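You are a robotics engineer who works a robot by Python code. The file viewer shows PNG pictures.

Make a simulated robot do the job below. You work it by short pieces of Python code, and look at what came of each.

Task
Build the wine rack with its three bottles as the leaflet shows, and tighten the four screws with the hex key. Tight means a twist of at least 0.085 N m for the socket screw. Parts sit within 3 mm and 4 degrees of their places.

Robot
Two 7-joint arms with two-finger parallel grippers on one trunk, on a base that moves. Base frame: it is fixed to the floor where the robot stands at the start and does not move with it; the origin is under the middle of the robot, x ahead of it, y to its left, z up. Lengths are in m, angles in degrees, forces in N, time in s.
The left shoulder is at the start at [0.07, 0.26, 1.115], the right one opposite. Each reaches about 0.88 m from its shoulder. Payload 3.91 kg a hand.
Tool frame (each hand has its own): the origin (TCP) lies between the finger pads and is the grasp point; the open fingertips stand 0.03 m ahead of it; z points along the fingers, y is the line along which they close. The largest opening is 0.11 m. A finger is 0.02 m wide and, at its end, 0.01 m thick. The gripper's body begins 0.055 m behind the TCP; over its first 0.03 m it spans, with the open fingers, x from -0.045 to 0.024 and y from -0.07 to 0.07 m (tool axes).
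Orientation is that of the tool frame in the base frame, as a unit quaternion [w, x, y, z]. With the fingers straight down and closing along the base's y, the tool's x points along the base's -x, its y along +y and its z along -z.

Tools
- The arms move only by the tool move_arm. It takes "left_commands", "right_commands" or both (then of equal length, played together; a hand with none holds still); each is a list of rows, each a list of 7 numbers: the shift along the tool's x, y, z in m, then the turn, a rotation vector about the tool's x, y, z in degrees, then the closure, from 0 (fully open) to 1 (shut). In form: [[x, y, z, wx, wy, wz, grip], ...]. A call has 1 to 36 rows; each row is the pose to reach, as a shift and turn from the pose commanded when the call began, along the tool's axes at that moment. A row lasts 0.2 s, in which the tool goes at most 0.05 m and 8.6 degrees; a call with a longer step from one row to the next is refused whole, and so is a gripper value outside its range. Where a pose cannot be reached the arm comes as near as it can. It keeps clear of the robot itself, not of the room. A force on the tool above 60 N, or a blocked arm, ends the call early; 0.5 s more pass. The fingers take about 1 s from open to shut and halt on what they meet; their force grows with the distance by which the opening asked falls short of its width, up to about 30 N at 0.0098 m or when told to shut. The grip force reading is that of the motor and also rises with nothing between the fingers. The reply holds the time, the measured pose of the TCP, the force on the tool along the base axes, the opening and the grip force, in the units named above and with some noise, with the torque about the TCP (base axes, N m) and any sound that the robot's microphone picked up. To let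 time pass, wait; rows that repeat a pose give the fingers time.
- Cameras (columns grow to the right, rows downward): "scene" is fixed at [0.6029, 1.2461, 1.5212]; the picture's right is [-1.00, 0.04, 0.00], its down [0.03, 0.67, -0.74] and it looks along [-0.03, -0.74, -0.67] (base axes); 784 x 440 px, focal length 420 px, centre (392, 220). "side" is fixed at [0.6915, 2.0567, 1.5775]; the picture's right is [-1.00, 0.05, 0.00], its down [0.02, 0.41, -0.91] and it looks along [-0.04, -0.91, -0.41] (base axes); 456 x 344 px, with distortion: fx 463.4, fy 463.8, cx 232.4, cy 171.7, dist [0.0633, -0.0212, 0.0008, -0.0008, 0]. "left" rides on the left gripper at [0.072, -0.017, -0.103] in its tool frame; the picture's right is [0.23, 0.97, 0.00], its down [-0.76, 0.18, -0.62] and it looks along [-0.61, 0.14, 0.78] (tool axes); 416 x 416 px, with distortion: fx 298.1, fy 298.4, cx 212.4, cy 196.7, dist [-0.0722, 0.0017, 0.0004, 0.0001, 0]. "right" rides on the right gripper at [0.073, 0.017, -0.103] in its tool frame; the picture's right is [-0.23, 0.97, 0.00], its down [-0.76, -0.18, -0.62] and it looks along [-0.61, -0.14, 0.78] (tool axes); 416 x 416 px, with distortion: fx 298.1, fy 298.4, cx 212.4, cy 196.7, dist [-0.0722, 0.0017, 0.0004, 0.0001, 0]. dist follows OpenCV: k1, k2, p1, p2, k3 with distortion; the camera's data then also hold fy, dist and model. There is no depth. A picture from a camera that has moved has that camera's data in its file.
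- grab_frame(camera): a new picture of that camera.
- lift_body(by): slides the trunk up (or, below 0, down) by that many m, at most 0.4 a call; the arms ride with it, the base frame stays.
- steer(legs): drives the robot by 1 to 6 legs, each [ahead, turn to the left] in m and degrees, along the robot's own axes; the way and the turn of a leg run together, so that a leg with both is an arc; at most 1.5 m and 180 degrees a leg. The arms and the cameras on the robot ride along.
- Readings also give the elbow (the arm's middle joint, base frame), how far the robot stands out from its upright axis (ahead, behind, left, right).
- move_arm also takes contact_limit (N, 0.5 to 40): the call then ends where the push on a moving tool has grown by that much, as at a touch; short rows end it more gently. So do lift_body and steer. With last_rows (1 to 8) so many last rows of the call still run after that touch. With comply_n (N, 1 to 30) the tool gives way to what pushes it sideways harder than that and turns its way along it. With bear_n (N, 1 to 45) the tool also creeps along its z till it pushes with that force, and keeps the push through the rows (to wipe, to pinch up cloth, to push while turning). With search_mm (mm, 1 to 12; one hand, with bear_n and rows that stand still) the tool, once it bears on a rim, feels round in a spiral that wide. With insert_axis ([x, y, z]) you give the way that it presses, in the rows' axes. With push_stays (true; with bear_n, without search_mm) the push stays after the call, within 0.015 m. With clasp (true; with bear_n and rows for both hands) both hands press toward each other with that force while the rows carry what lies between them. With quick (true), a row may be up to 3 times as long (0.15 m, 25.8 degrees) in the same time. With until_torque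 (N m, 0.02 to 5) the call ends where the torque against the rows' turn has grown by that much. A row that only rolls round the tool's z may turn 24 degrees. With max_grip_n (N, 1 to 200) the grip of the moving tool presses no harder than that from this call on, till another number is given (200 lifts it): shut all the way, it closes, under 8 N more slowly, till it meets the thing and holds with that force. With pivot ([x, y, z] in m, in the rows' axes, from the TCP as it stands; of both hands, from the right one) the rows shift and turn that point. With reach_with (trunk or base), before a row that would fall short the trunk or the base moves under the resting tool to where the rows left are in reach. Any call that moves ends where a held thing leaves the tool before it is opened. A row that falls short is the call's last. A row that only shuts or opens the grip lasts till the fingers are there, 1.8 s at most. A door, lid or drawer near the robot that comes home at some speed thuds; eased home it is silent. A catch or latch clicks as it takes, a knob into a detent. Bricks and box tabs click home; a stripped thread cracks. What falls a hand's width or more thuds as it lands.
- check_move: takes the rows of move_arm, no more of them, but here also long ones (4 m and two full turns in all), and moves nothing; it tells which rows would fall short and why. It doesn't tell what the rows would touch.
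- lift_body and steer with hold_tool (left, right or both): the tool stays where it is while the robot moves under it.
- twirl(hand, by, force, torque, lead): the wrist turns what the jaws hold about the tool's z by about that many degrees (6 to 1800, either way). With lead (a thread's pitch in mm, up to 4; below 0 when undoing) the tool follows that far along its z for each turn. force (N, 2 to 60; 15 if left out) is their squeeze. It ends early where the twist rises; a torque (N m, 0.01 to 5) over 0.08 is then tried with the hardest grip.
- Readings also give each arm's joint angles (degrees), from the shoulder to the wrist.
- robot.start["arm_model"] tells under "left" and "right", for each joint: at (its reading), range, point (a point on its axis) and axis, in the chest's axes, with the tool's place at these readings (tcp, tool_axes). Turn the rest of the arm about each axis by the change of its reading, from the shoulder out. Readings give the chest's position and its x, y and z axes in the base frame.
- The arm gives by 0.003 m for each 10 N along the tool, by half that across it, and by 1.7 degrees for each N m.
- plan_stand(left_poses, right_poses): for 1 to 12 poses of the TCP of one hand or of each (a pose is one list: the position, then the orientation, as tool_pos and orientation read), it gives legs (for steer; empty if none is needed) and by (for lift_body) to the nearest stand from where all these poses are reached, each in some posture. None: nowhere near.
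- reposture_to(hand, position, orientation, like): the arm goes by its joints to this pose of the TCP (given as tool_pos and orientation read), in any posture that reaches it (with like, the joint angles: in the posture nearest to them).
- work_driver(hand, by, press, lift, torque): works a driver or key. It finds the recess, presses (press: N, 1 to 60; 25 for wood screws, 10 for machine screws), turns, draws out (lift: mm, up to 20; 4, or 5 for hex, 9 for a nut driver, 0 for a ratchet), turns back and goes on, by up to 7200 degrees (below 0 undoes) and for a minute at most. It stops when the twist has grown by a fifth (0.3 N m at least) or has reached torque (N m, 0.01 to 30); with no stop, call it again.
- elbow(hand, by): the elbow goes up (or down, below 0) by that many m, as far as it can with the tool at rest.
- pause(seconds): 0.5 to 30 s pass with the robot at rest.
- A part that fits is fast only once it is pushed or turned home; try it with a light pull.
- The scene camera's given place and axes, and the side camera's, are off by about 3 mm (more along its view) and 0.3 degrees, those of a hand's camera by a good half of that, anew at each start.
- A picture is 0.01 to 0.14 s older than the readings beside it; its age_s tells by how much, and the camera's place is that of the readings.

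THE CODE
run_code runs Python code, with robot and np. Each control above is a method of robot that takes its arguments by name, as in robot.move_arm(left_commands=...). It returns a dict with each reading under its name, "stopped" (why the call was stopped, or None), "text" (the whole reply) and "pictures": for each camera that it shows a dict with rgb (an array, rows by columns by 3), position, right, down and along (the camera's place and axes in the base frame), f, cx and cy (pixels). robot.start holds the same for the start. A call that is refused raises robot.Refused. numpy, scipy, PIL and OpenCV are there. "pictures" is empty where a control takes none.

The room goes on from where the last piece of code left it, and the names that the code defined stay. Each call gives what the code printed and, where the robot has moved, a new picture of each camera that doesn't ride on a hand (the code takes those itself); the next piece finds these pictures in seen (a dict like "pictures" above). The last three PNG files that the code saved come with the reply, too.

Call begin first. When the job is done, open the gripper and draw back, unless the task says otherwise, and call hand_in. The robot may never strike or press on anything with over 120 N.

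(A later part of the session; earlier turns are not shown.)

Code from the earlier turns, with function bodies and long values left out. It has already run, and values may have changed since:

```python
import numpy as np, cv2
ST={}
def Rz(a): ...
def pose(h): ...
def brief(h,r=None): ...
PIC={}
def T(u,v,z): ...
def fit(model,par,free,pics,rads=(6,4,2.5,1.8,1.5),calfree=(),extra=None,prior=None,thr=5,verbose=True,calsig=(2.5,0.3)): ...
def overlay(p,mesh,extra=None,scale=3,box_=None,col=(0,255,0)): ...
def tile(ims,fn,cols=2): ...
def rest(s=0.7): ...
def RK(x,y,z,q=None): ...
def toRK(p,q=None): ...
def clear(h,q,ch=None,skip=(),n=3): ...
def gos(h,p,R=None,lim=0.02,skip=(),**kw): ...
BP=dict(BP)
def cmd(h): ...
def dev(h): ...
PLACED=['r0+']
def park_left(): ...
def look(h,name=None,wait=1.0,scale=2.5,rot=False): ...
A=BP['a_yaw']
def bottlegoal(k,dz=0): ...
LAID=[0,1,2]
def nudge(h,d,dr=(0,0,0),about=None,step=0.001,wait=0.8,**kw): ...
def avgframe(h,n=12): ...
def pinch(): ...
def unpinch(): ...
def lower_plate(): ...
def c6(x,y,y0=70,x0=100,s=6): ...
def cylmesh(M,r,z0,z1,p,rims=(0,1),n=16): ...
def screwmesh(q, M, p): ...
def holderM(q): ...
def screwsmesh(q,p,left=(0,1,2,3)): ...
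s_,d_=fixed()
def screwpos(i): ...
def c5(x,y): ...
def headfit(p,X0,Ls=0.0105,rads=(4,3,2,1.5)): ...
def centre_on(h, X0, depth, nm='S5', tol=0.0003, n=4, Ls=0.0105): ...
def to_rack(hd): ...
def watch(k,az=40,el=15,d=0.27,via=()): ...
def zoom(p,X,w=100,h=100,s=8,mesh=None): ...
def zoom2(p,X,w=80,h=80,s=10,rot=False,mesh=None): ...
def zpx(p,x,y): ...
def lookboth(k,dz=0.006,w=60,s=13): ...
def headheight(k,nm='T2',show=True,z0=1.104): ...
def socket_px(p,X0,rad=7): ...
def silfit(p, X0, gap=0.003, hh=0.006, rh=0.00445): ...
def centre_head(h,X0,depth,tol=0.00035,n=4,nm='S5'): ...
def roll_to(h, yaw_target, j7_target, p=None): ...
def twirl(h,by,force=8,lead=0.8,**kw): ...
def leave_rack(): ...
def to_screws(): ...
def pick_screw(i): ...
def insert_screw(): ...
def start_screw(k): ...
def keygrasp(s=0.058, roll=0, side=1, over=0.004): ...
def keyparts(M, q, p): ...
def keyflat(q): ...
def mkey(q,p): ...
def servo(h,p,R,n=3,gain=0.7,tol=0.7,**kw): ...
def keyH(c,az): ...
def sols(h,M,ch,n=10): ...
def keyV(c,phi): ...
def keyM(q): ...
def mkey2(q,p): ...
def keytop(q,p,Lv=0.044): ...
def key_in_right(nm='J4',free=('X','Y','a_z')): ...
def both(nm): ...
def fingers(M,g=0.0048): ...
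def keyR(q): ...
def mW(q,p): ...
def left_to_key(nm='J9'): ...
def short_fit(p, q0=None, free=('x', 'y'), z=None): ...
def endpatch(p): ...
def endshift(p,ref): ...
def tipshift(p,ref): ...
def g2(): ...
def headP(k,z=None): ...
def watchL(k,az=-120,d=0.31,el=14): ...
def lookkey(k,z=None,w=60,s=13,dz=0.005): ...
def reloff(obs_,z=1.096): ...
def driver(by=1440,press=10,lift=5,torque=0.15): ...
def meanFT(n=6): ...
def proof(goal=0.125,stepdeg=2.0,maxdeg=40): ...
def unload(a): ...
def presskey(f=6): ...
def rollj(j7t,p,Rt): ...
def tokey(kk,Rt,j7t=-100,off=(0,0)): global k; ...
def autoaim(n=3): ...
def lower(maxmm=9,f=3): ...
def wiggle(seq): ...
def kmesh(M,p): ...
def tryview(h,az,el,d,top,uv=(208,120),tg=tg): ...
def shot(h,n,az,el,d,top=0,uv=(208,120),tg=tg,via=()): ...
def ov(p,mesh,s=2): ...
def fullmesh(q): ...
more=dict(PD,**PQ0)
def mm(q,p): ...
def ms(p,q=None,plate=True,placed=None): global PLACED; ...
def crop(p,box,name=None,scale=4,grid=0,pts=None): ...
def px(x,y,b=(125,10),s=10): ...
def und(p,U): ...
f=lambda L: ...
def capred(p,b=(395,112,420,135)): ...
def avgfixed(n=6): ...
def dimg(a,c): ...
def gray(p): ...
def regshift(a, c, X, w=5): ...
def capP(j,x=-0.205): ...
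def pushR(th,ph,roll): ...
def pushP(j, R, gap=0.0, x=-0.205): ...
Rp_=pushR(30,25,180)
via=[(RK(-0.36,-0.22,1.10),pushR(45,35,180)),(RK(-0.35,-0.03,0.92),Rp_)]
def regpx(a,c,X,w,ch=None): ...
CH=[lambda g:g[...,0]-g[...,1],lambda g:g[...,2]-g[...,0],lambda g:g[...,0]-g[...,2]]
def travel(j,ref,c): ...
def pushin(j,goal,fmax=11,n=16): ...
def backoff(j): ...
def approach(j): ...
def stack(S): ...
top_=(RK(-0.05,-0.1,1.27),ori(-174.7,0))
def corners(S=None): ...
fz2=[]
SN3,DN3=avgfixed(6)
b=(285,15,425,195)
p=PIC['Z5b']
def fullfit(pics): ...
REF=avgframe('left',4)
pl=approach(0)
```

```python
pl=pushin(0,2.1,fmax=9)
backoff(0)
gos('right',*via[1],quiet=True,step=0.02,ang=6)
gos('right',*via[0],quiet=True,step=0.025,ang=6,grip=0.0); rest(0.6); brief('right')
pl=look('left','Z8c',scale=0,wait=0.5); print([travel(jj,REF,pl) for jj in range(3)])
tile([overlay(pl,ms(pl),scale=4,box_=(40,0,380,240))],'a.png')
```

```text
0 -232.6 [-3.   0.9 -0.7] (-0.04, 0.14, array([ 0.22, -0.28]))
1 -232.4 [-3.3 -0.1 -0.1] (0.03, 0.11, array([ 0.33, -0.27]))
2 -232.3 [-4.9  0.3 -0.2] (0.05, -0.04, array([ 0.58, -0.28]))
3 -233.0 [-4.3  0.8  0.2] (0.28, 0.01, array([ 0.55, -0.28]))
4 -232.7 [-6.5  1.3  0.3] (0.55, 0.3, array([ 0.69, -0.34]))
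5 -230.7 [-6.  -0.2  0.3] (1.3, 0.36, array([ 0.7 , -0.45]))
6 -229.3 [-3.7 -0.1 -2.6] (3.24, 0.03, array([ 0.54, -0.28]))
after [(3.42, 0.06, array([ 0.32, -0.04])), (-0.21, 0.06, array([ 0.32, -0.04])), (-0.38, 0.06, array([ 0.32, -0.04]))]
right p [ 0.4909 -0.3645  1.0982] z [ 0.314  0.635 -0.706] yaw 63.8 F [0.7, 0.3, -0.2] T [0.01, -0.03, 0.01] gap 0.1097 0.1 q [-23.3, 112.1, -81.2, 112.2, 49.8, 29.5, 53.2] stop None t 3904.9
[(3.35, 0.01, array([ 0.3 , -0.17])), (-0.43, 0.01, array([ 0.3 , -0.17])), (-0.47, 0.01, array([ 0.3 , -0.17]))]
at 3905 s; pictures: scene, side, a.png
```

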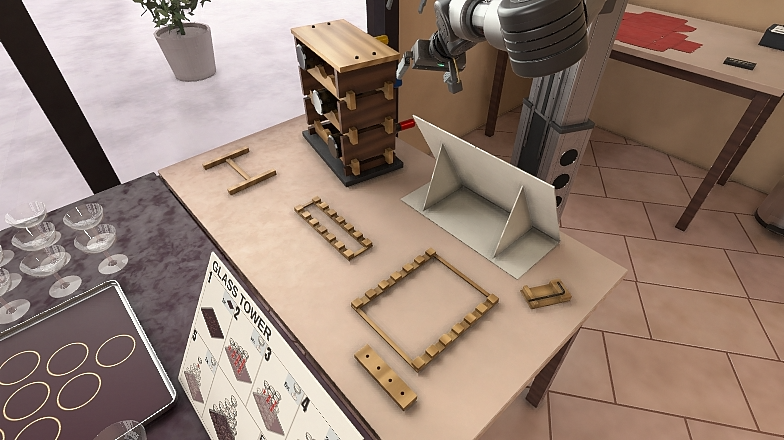

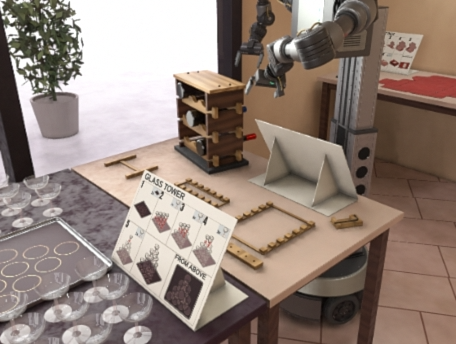

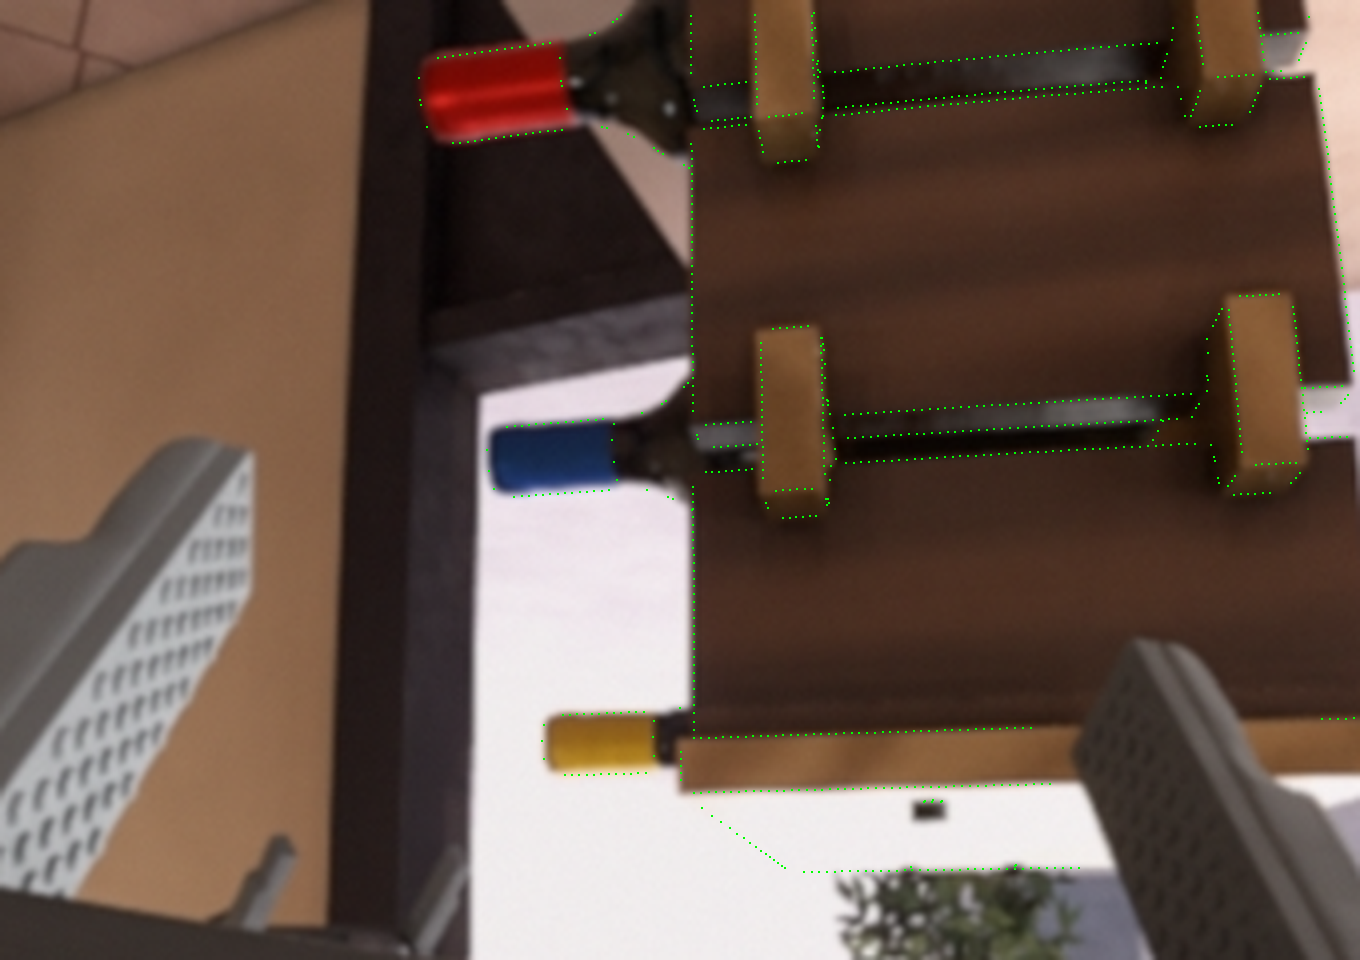

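```python
gos('left',T(0.62,0.25,1.22),PIC['Z6']['tool'][1],quiet=True,lim=0.04,grip=0.0,via=[PIC['Z6']['tool']]); rest(0.5)
try: park_left()
except RuntimeError: pass
rest(0.6); brief('left'); brief('right'); print(toRK(pose('left')[0]).round(2),toRK(pose('right')[0]).round(2),clear('left',ST['left_joint angles'],n=1),clear('right',ST['right_joint angles'],n=1))
Sa,Da=avgfixed(5); rest(30); Sb,Db=avgfixed(5)
for S in(Sa,Sb):
    stack(S)
    print([float(((lambda sJ:(sJ[0]@sJ[1]/(sJ[1]@sJ[1])))(regpx(s_,S,RK(0.095,0.088*(1-j),bottlegoal(j)[2,3]),(5,11)))).round(2)) for j in range(3)])
st0=robot.start['pictures']['scene']
tile([crop(st0,(0,0,784,440),scale=2),crop(Sb,(0,0,784,440),scale=2)],'a.png',1)
tile([crop(dimg(Sb,st0),(0,0,784,440),scale=2)],'b.png',1)
```

```text
left p [0.4481 0.608  1.1981] z [ 0.007 -0.001 -1.   ] yaw -80.2 F [-0.1, 0.7, -0.2] T [0.0, 0.0, 0.01] gap 0.1097 0.0 q [114.0, 63.3, -111.8, 126.8, -83.3, 8.2, 56.6] stop None t 3911.8
right p [ 0.49   -0.364   1.0982] z [ 0.312  0.637 -0.705] yaw 63.9 F [-0.1, 0.0, -0.2] T [-0.02, -0.01, 0.01] gap 0.1097 0.0 q [-21.9, 112.1, -81.9, 112.4, 48.8, 29.6, 52.9] stop None t 3911.8
[0.07 0.65 1.2 ] [-0.36 -0.22  1.1 ] [(0.279, 'leaflet', 'body')] [(0.239, 'laid2', 'body')]
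base BL [ 0.1 -0.3]; plate BL [0.1 1. ]; plate BR [0.1 0.7]; plate FR [0.4 0.9]; rail0 +1 [1.  0.6]; rail1 +1 [1.  0.4]; rail2 +1 [0.7 1. ]; rail1 -1 [0.5 0.5]; rail2 -1 [0.7 0.9]
[1.44, -0.3, 1.29]
base BL [ 0.1 -0.2]; plate BL [0. 1.]; plate BR [0.2 0.7]; plate FR [1.  1.1]; rail0 +1 [0.9 0.5]; rail1 +1 [1.  0.5]; rail2 +1 [0.7 1. ]; rail1 -1 [0.4 0.4]; rail2 -1 [0.7 0.9]
[1.42, -0.31, 1.29]
at 3942 s; pictures: scene, side, a.png, b.png
```

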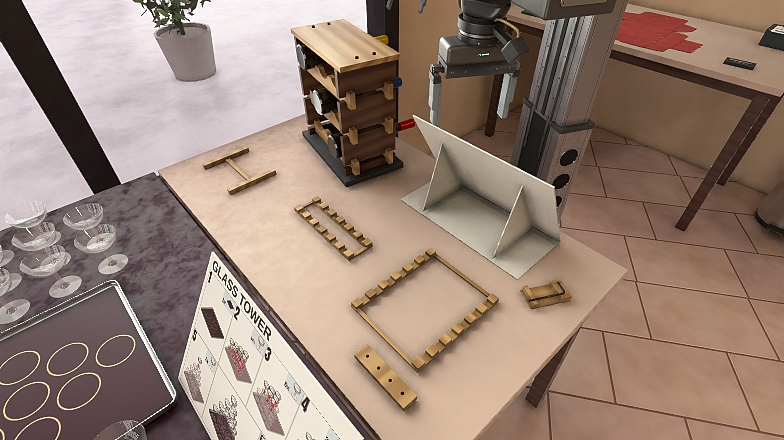

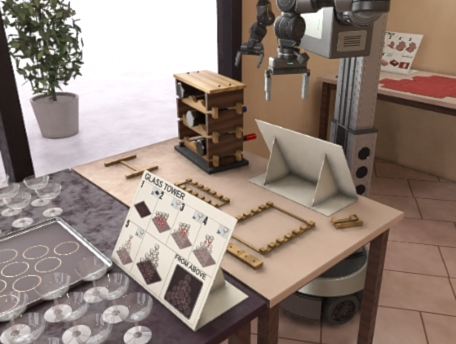

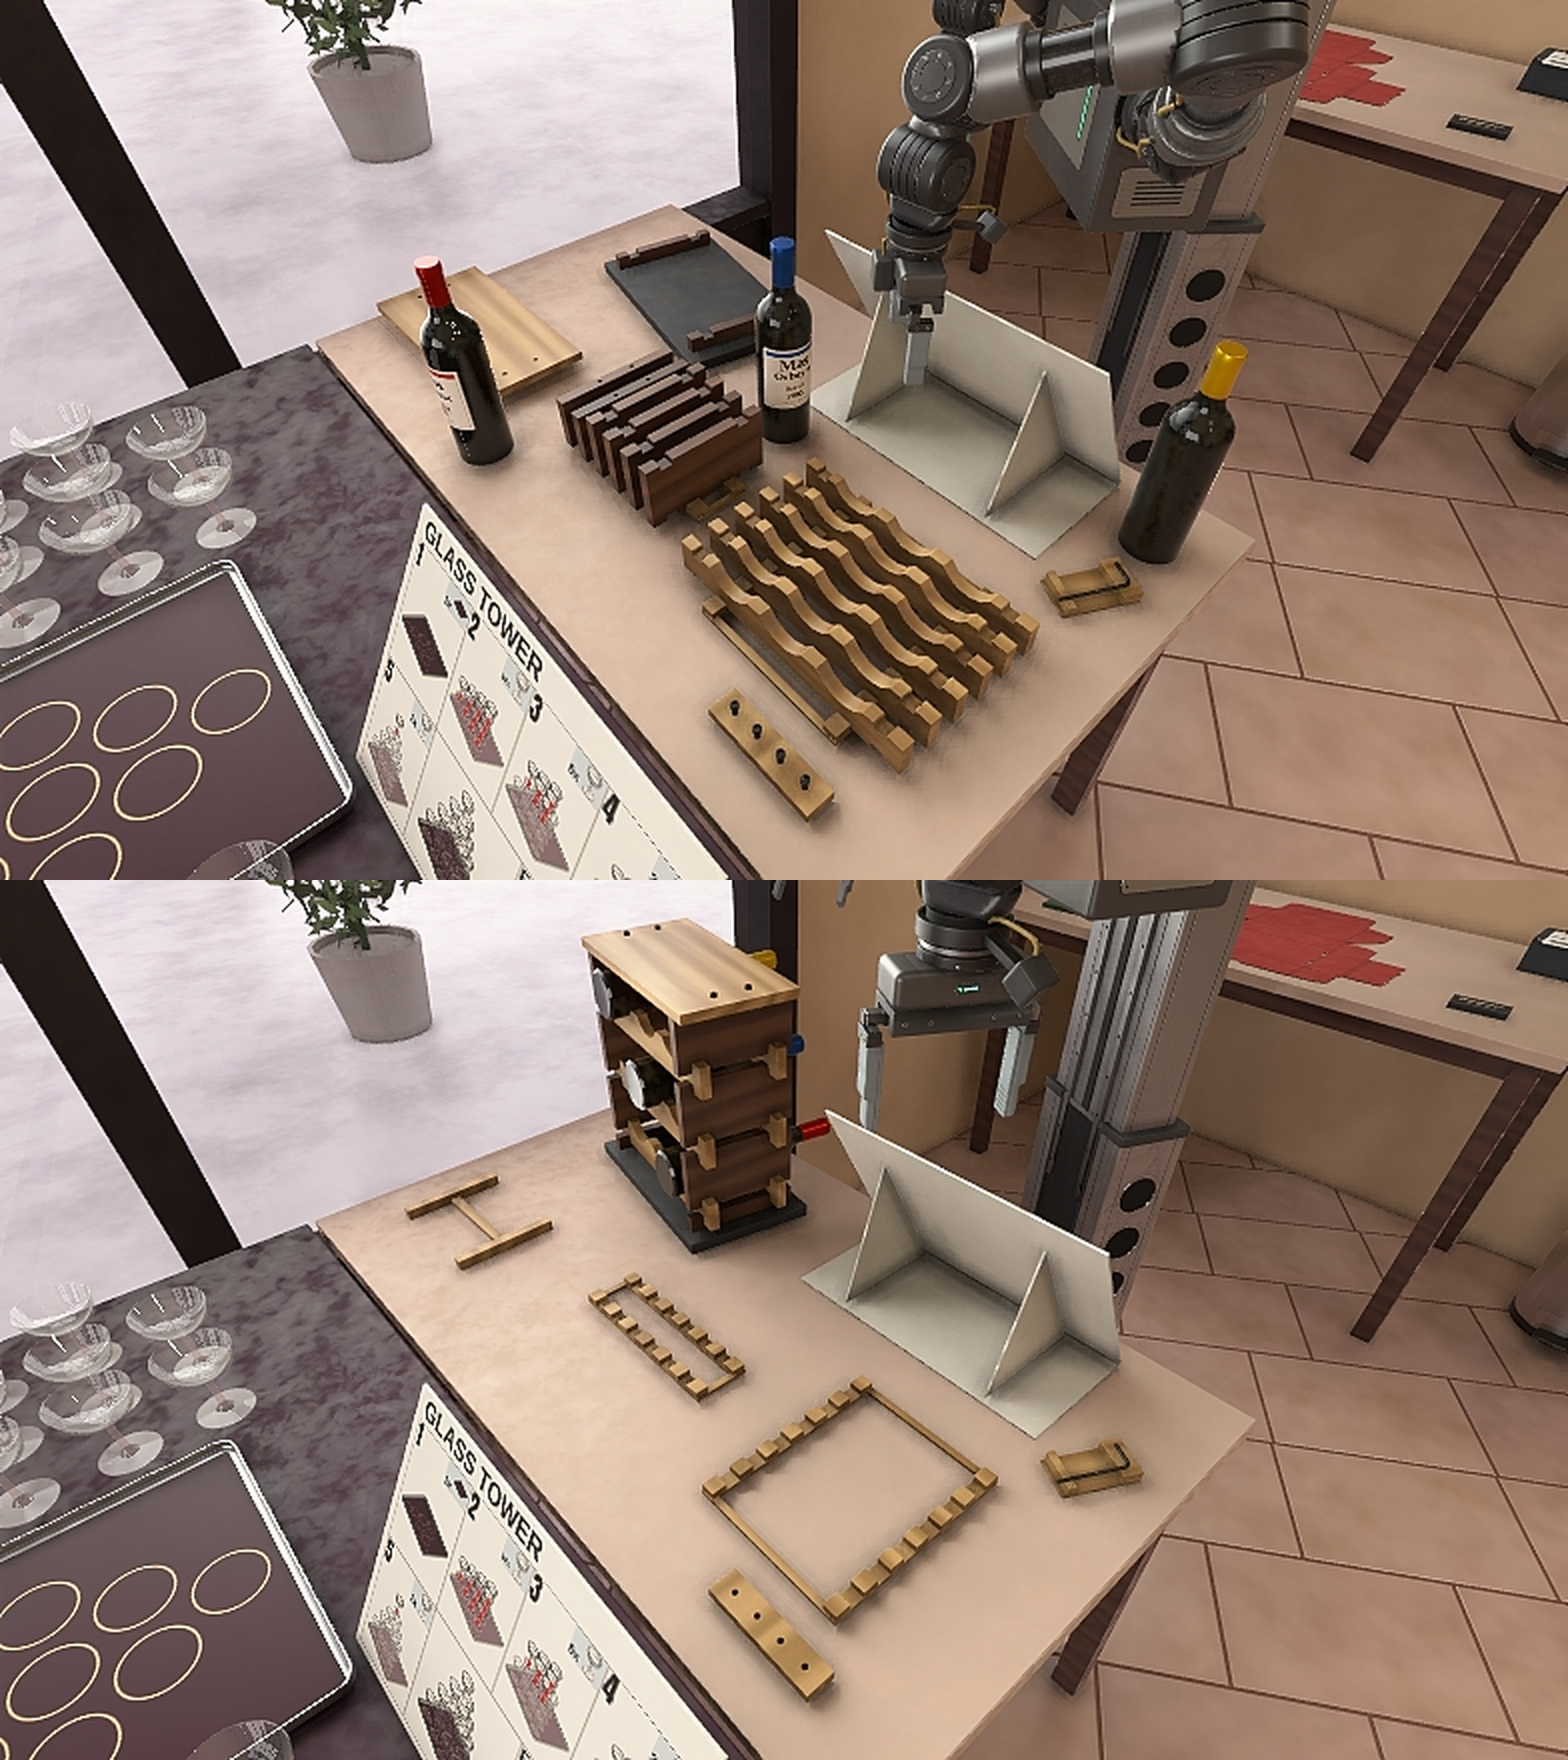

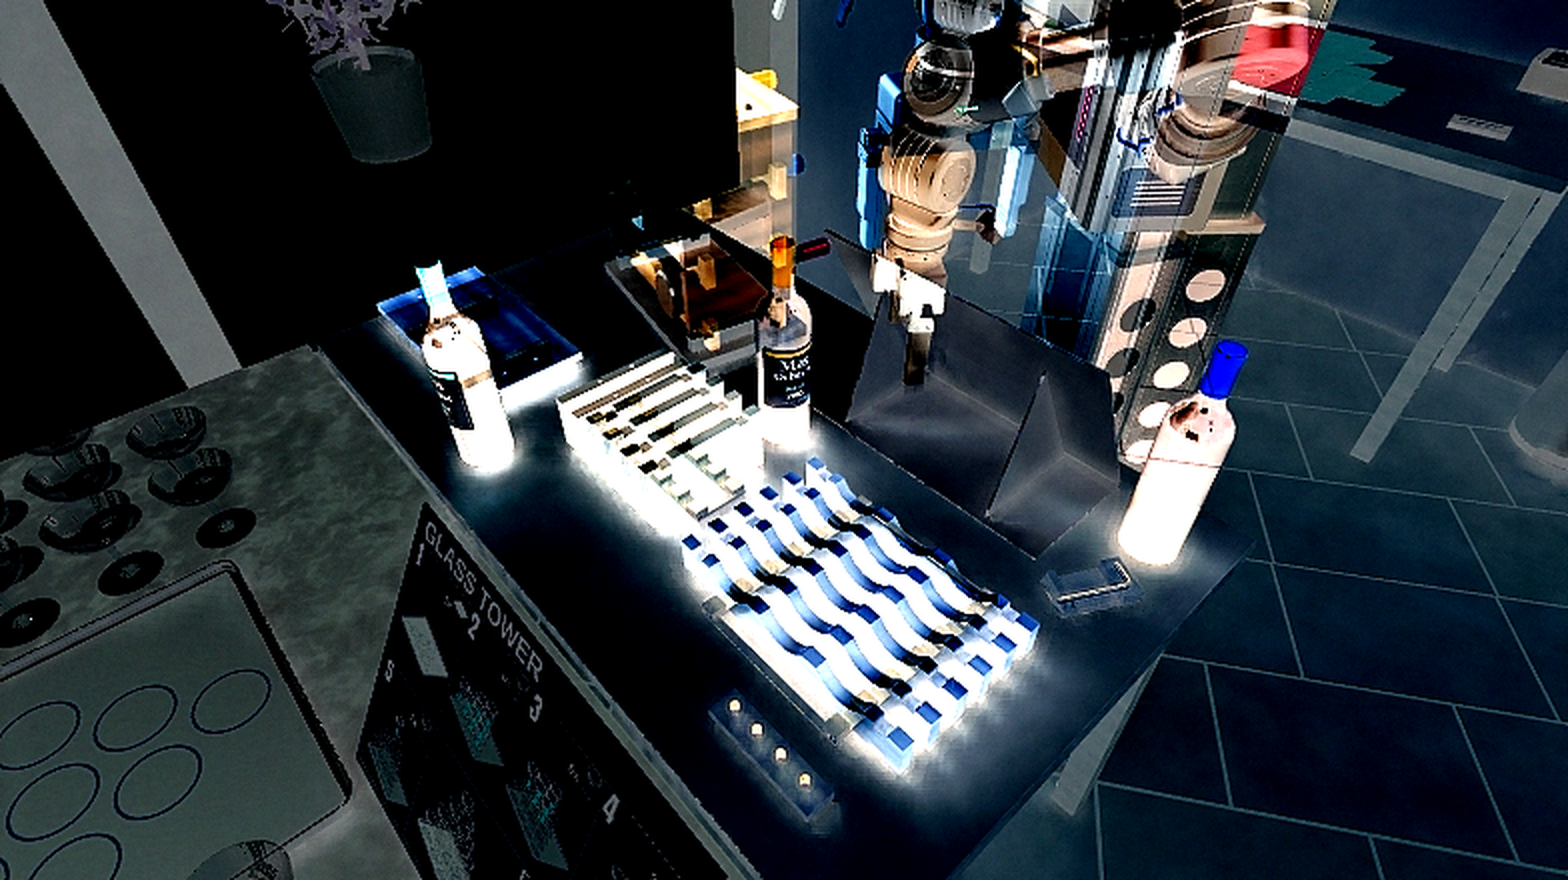

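Request:
hand_in()

```text
Handed in.
```

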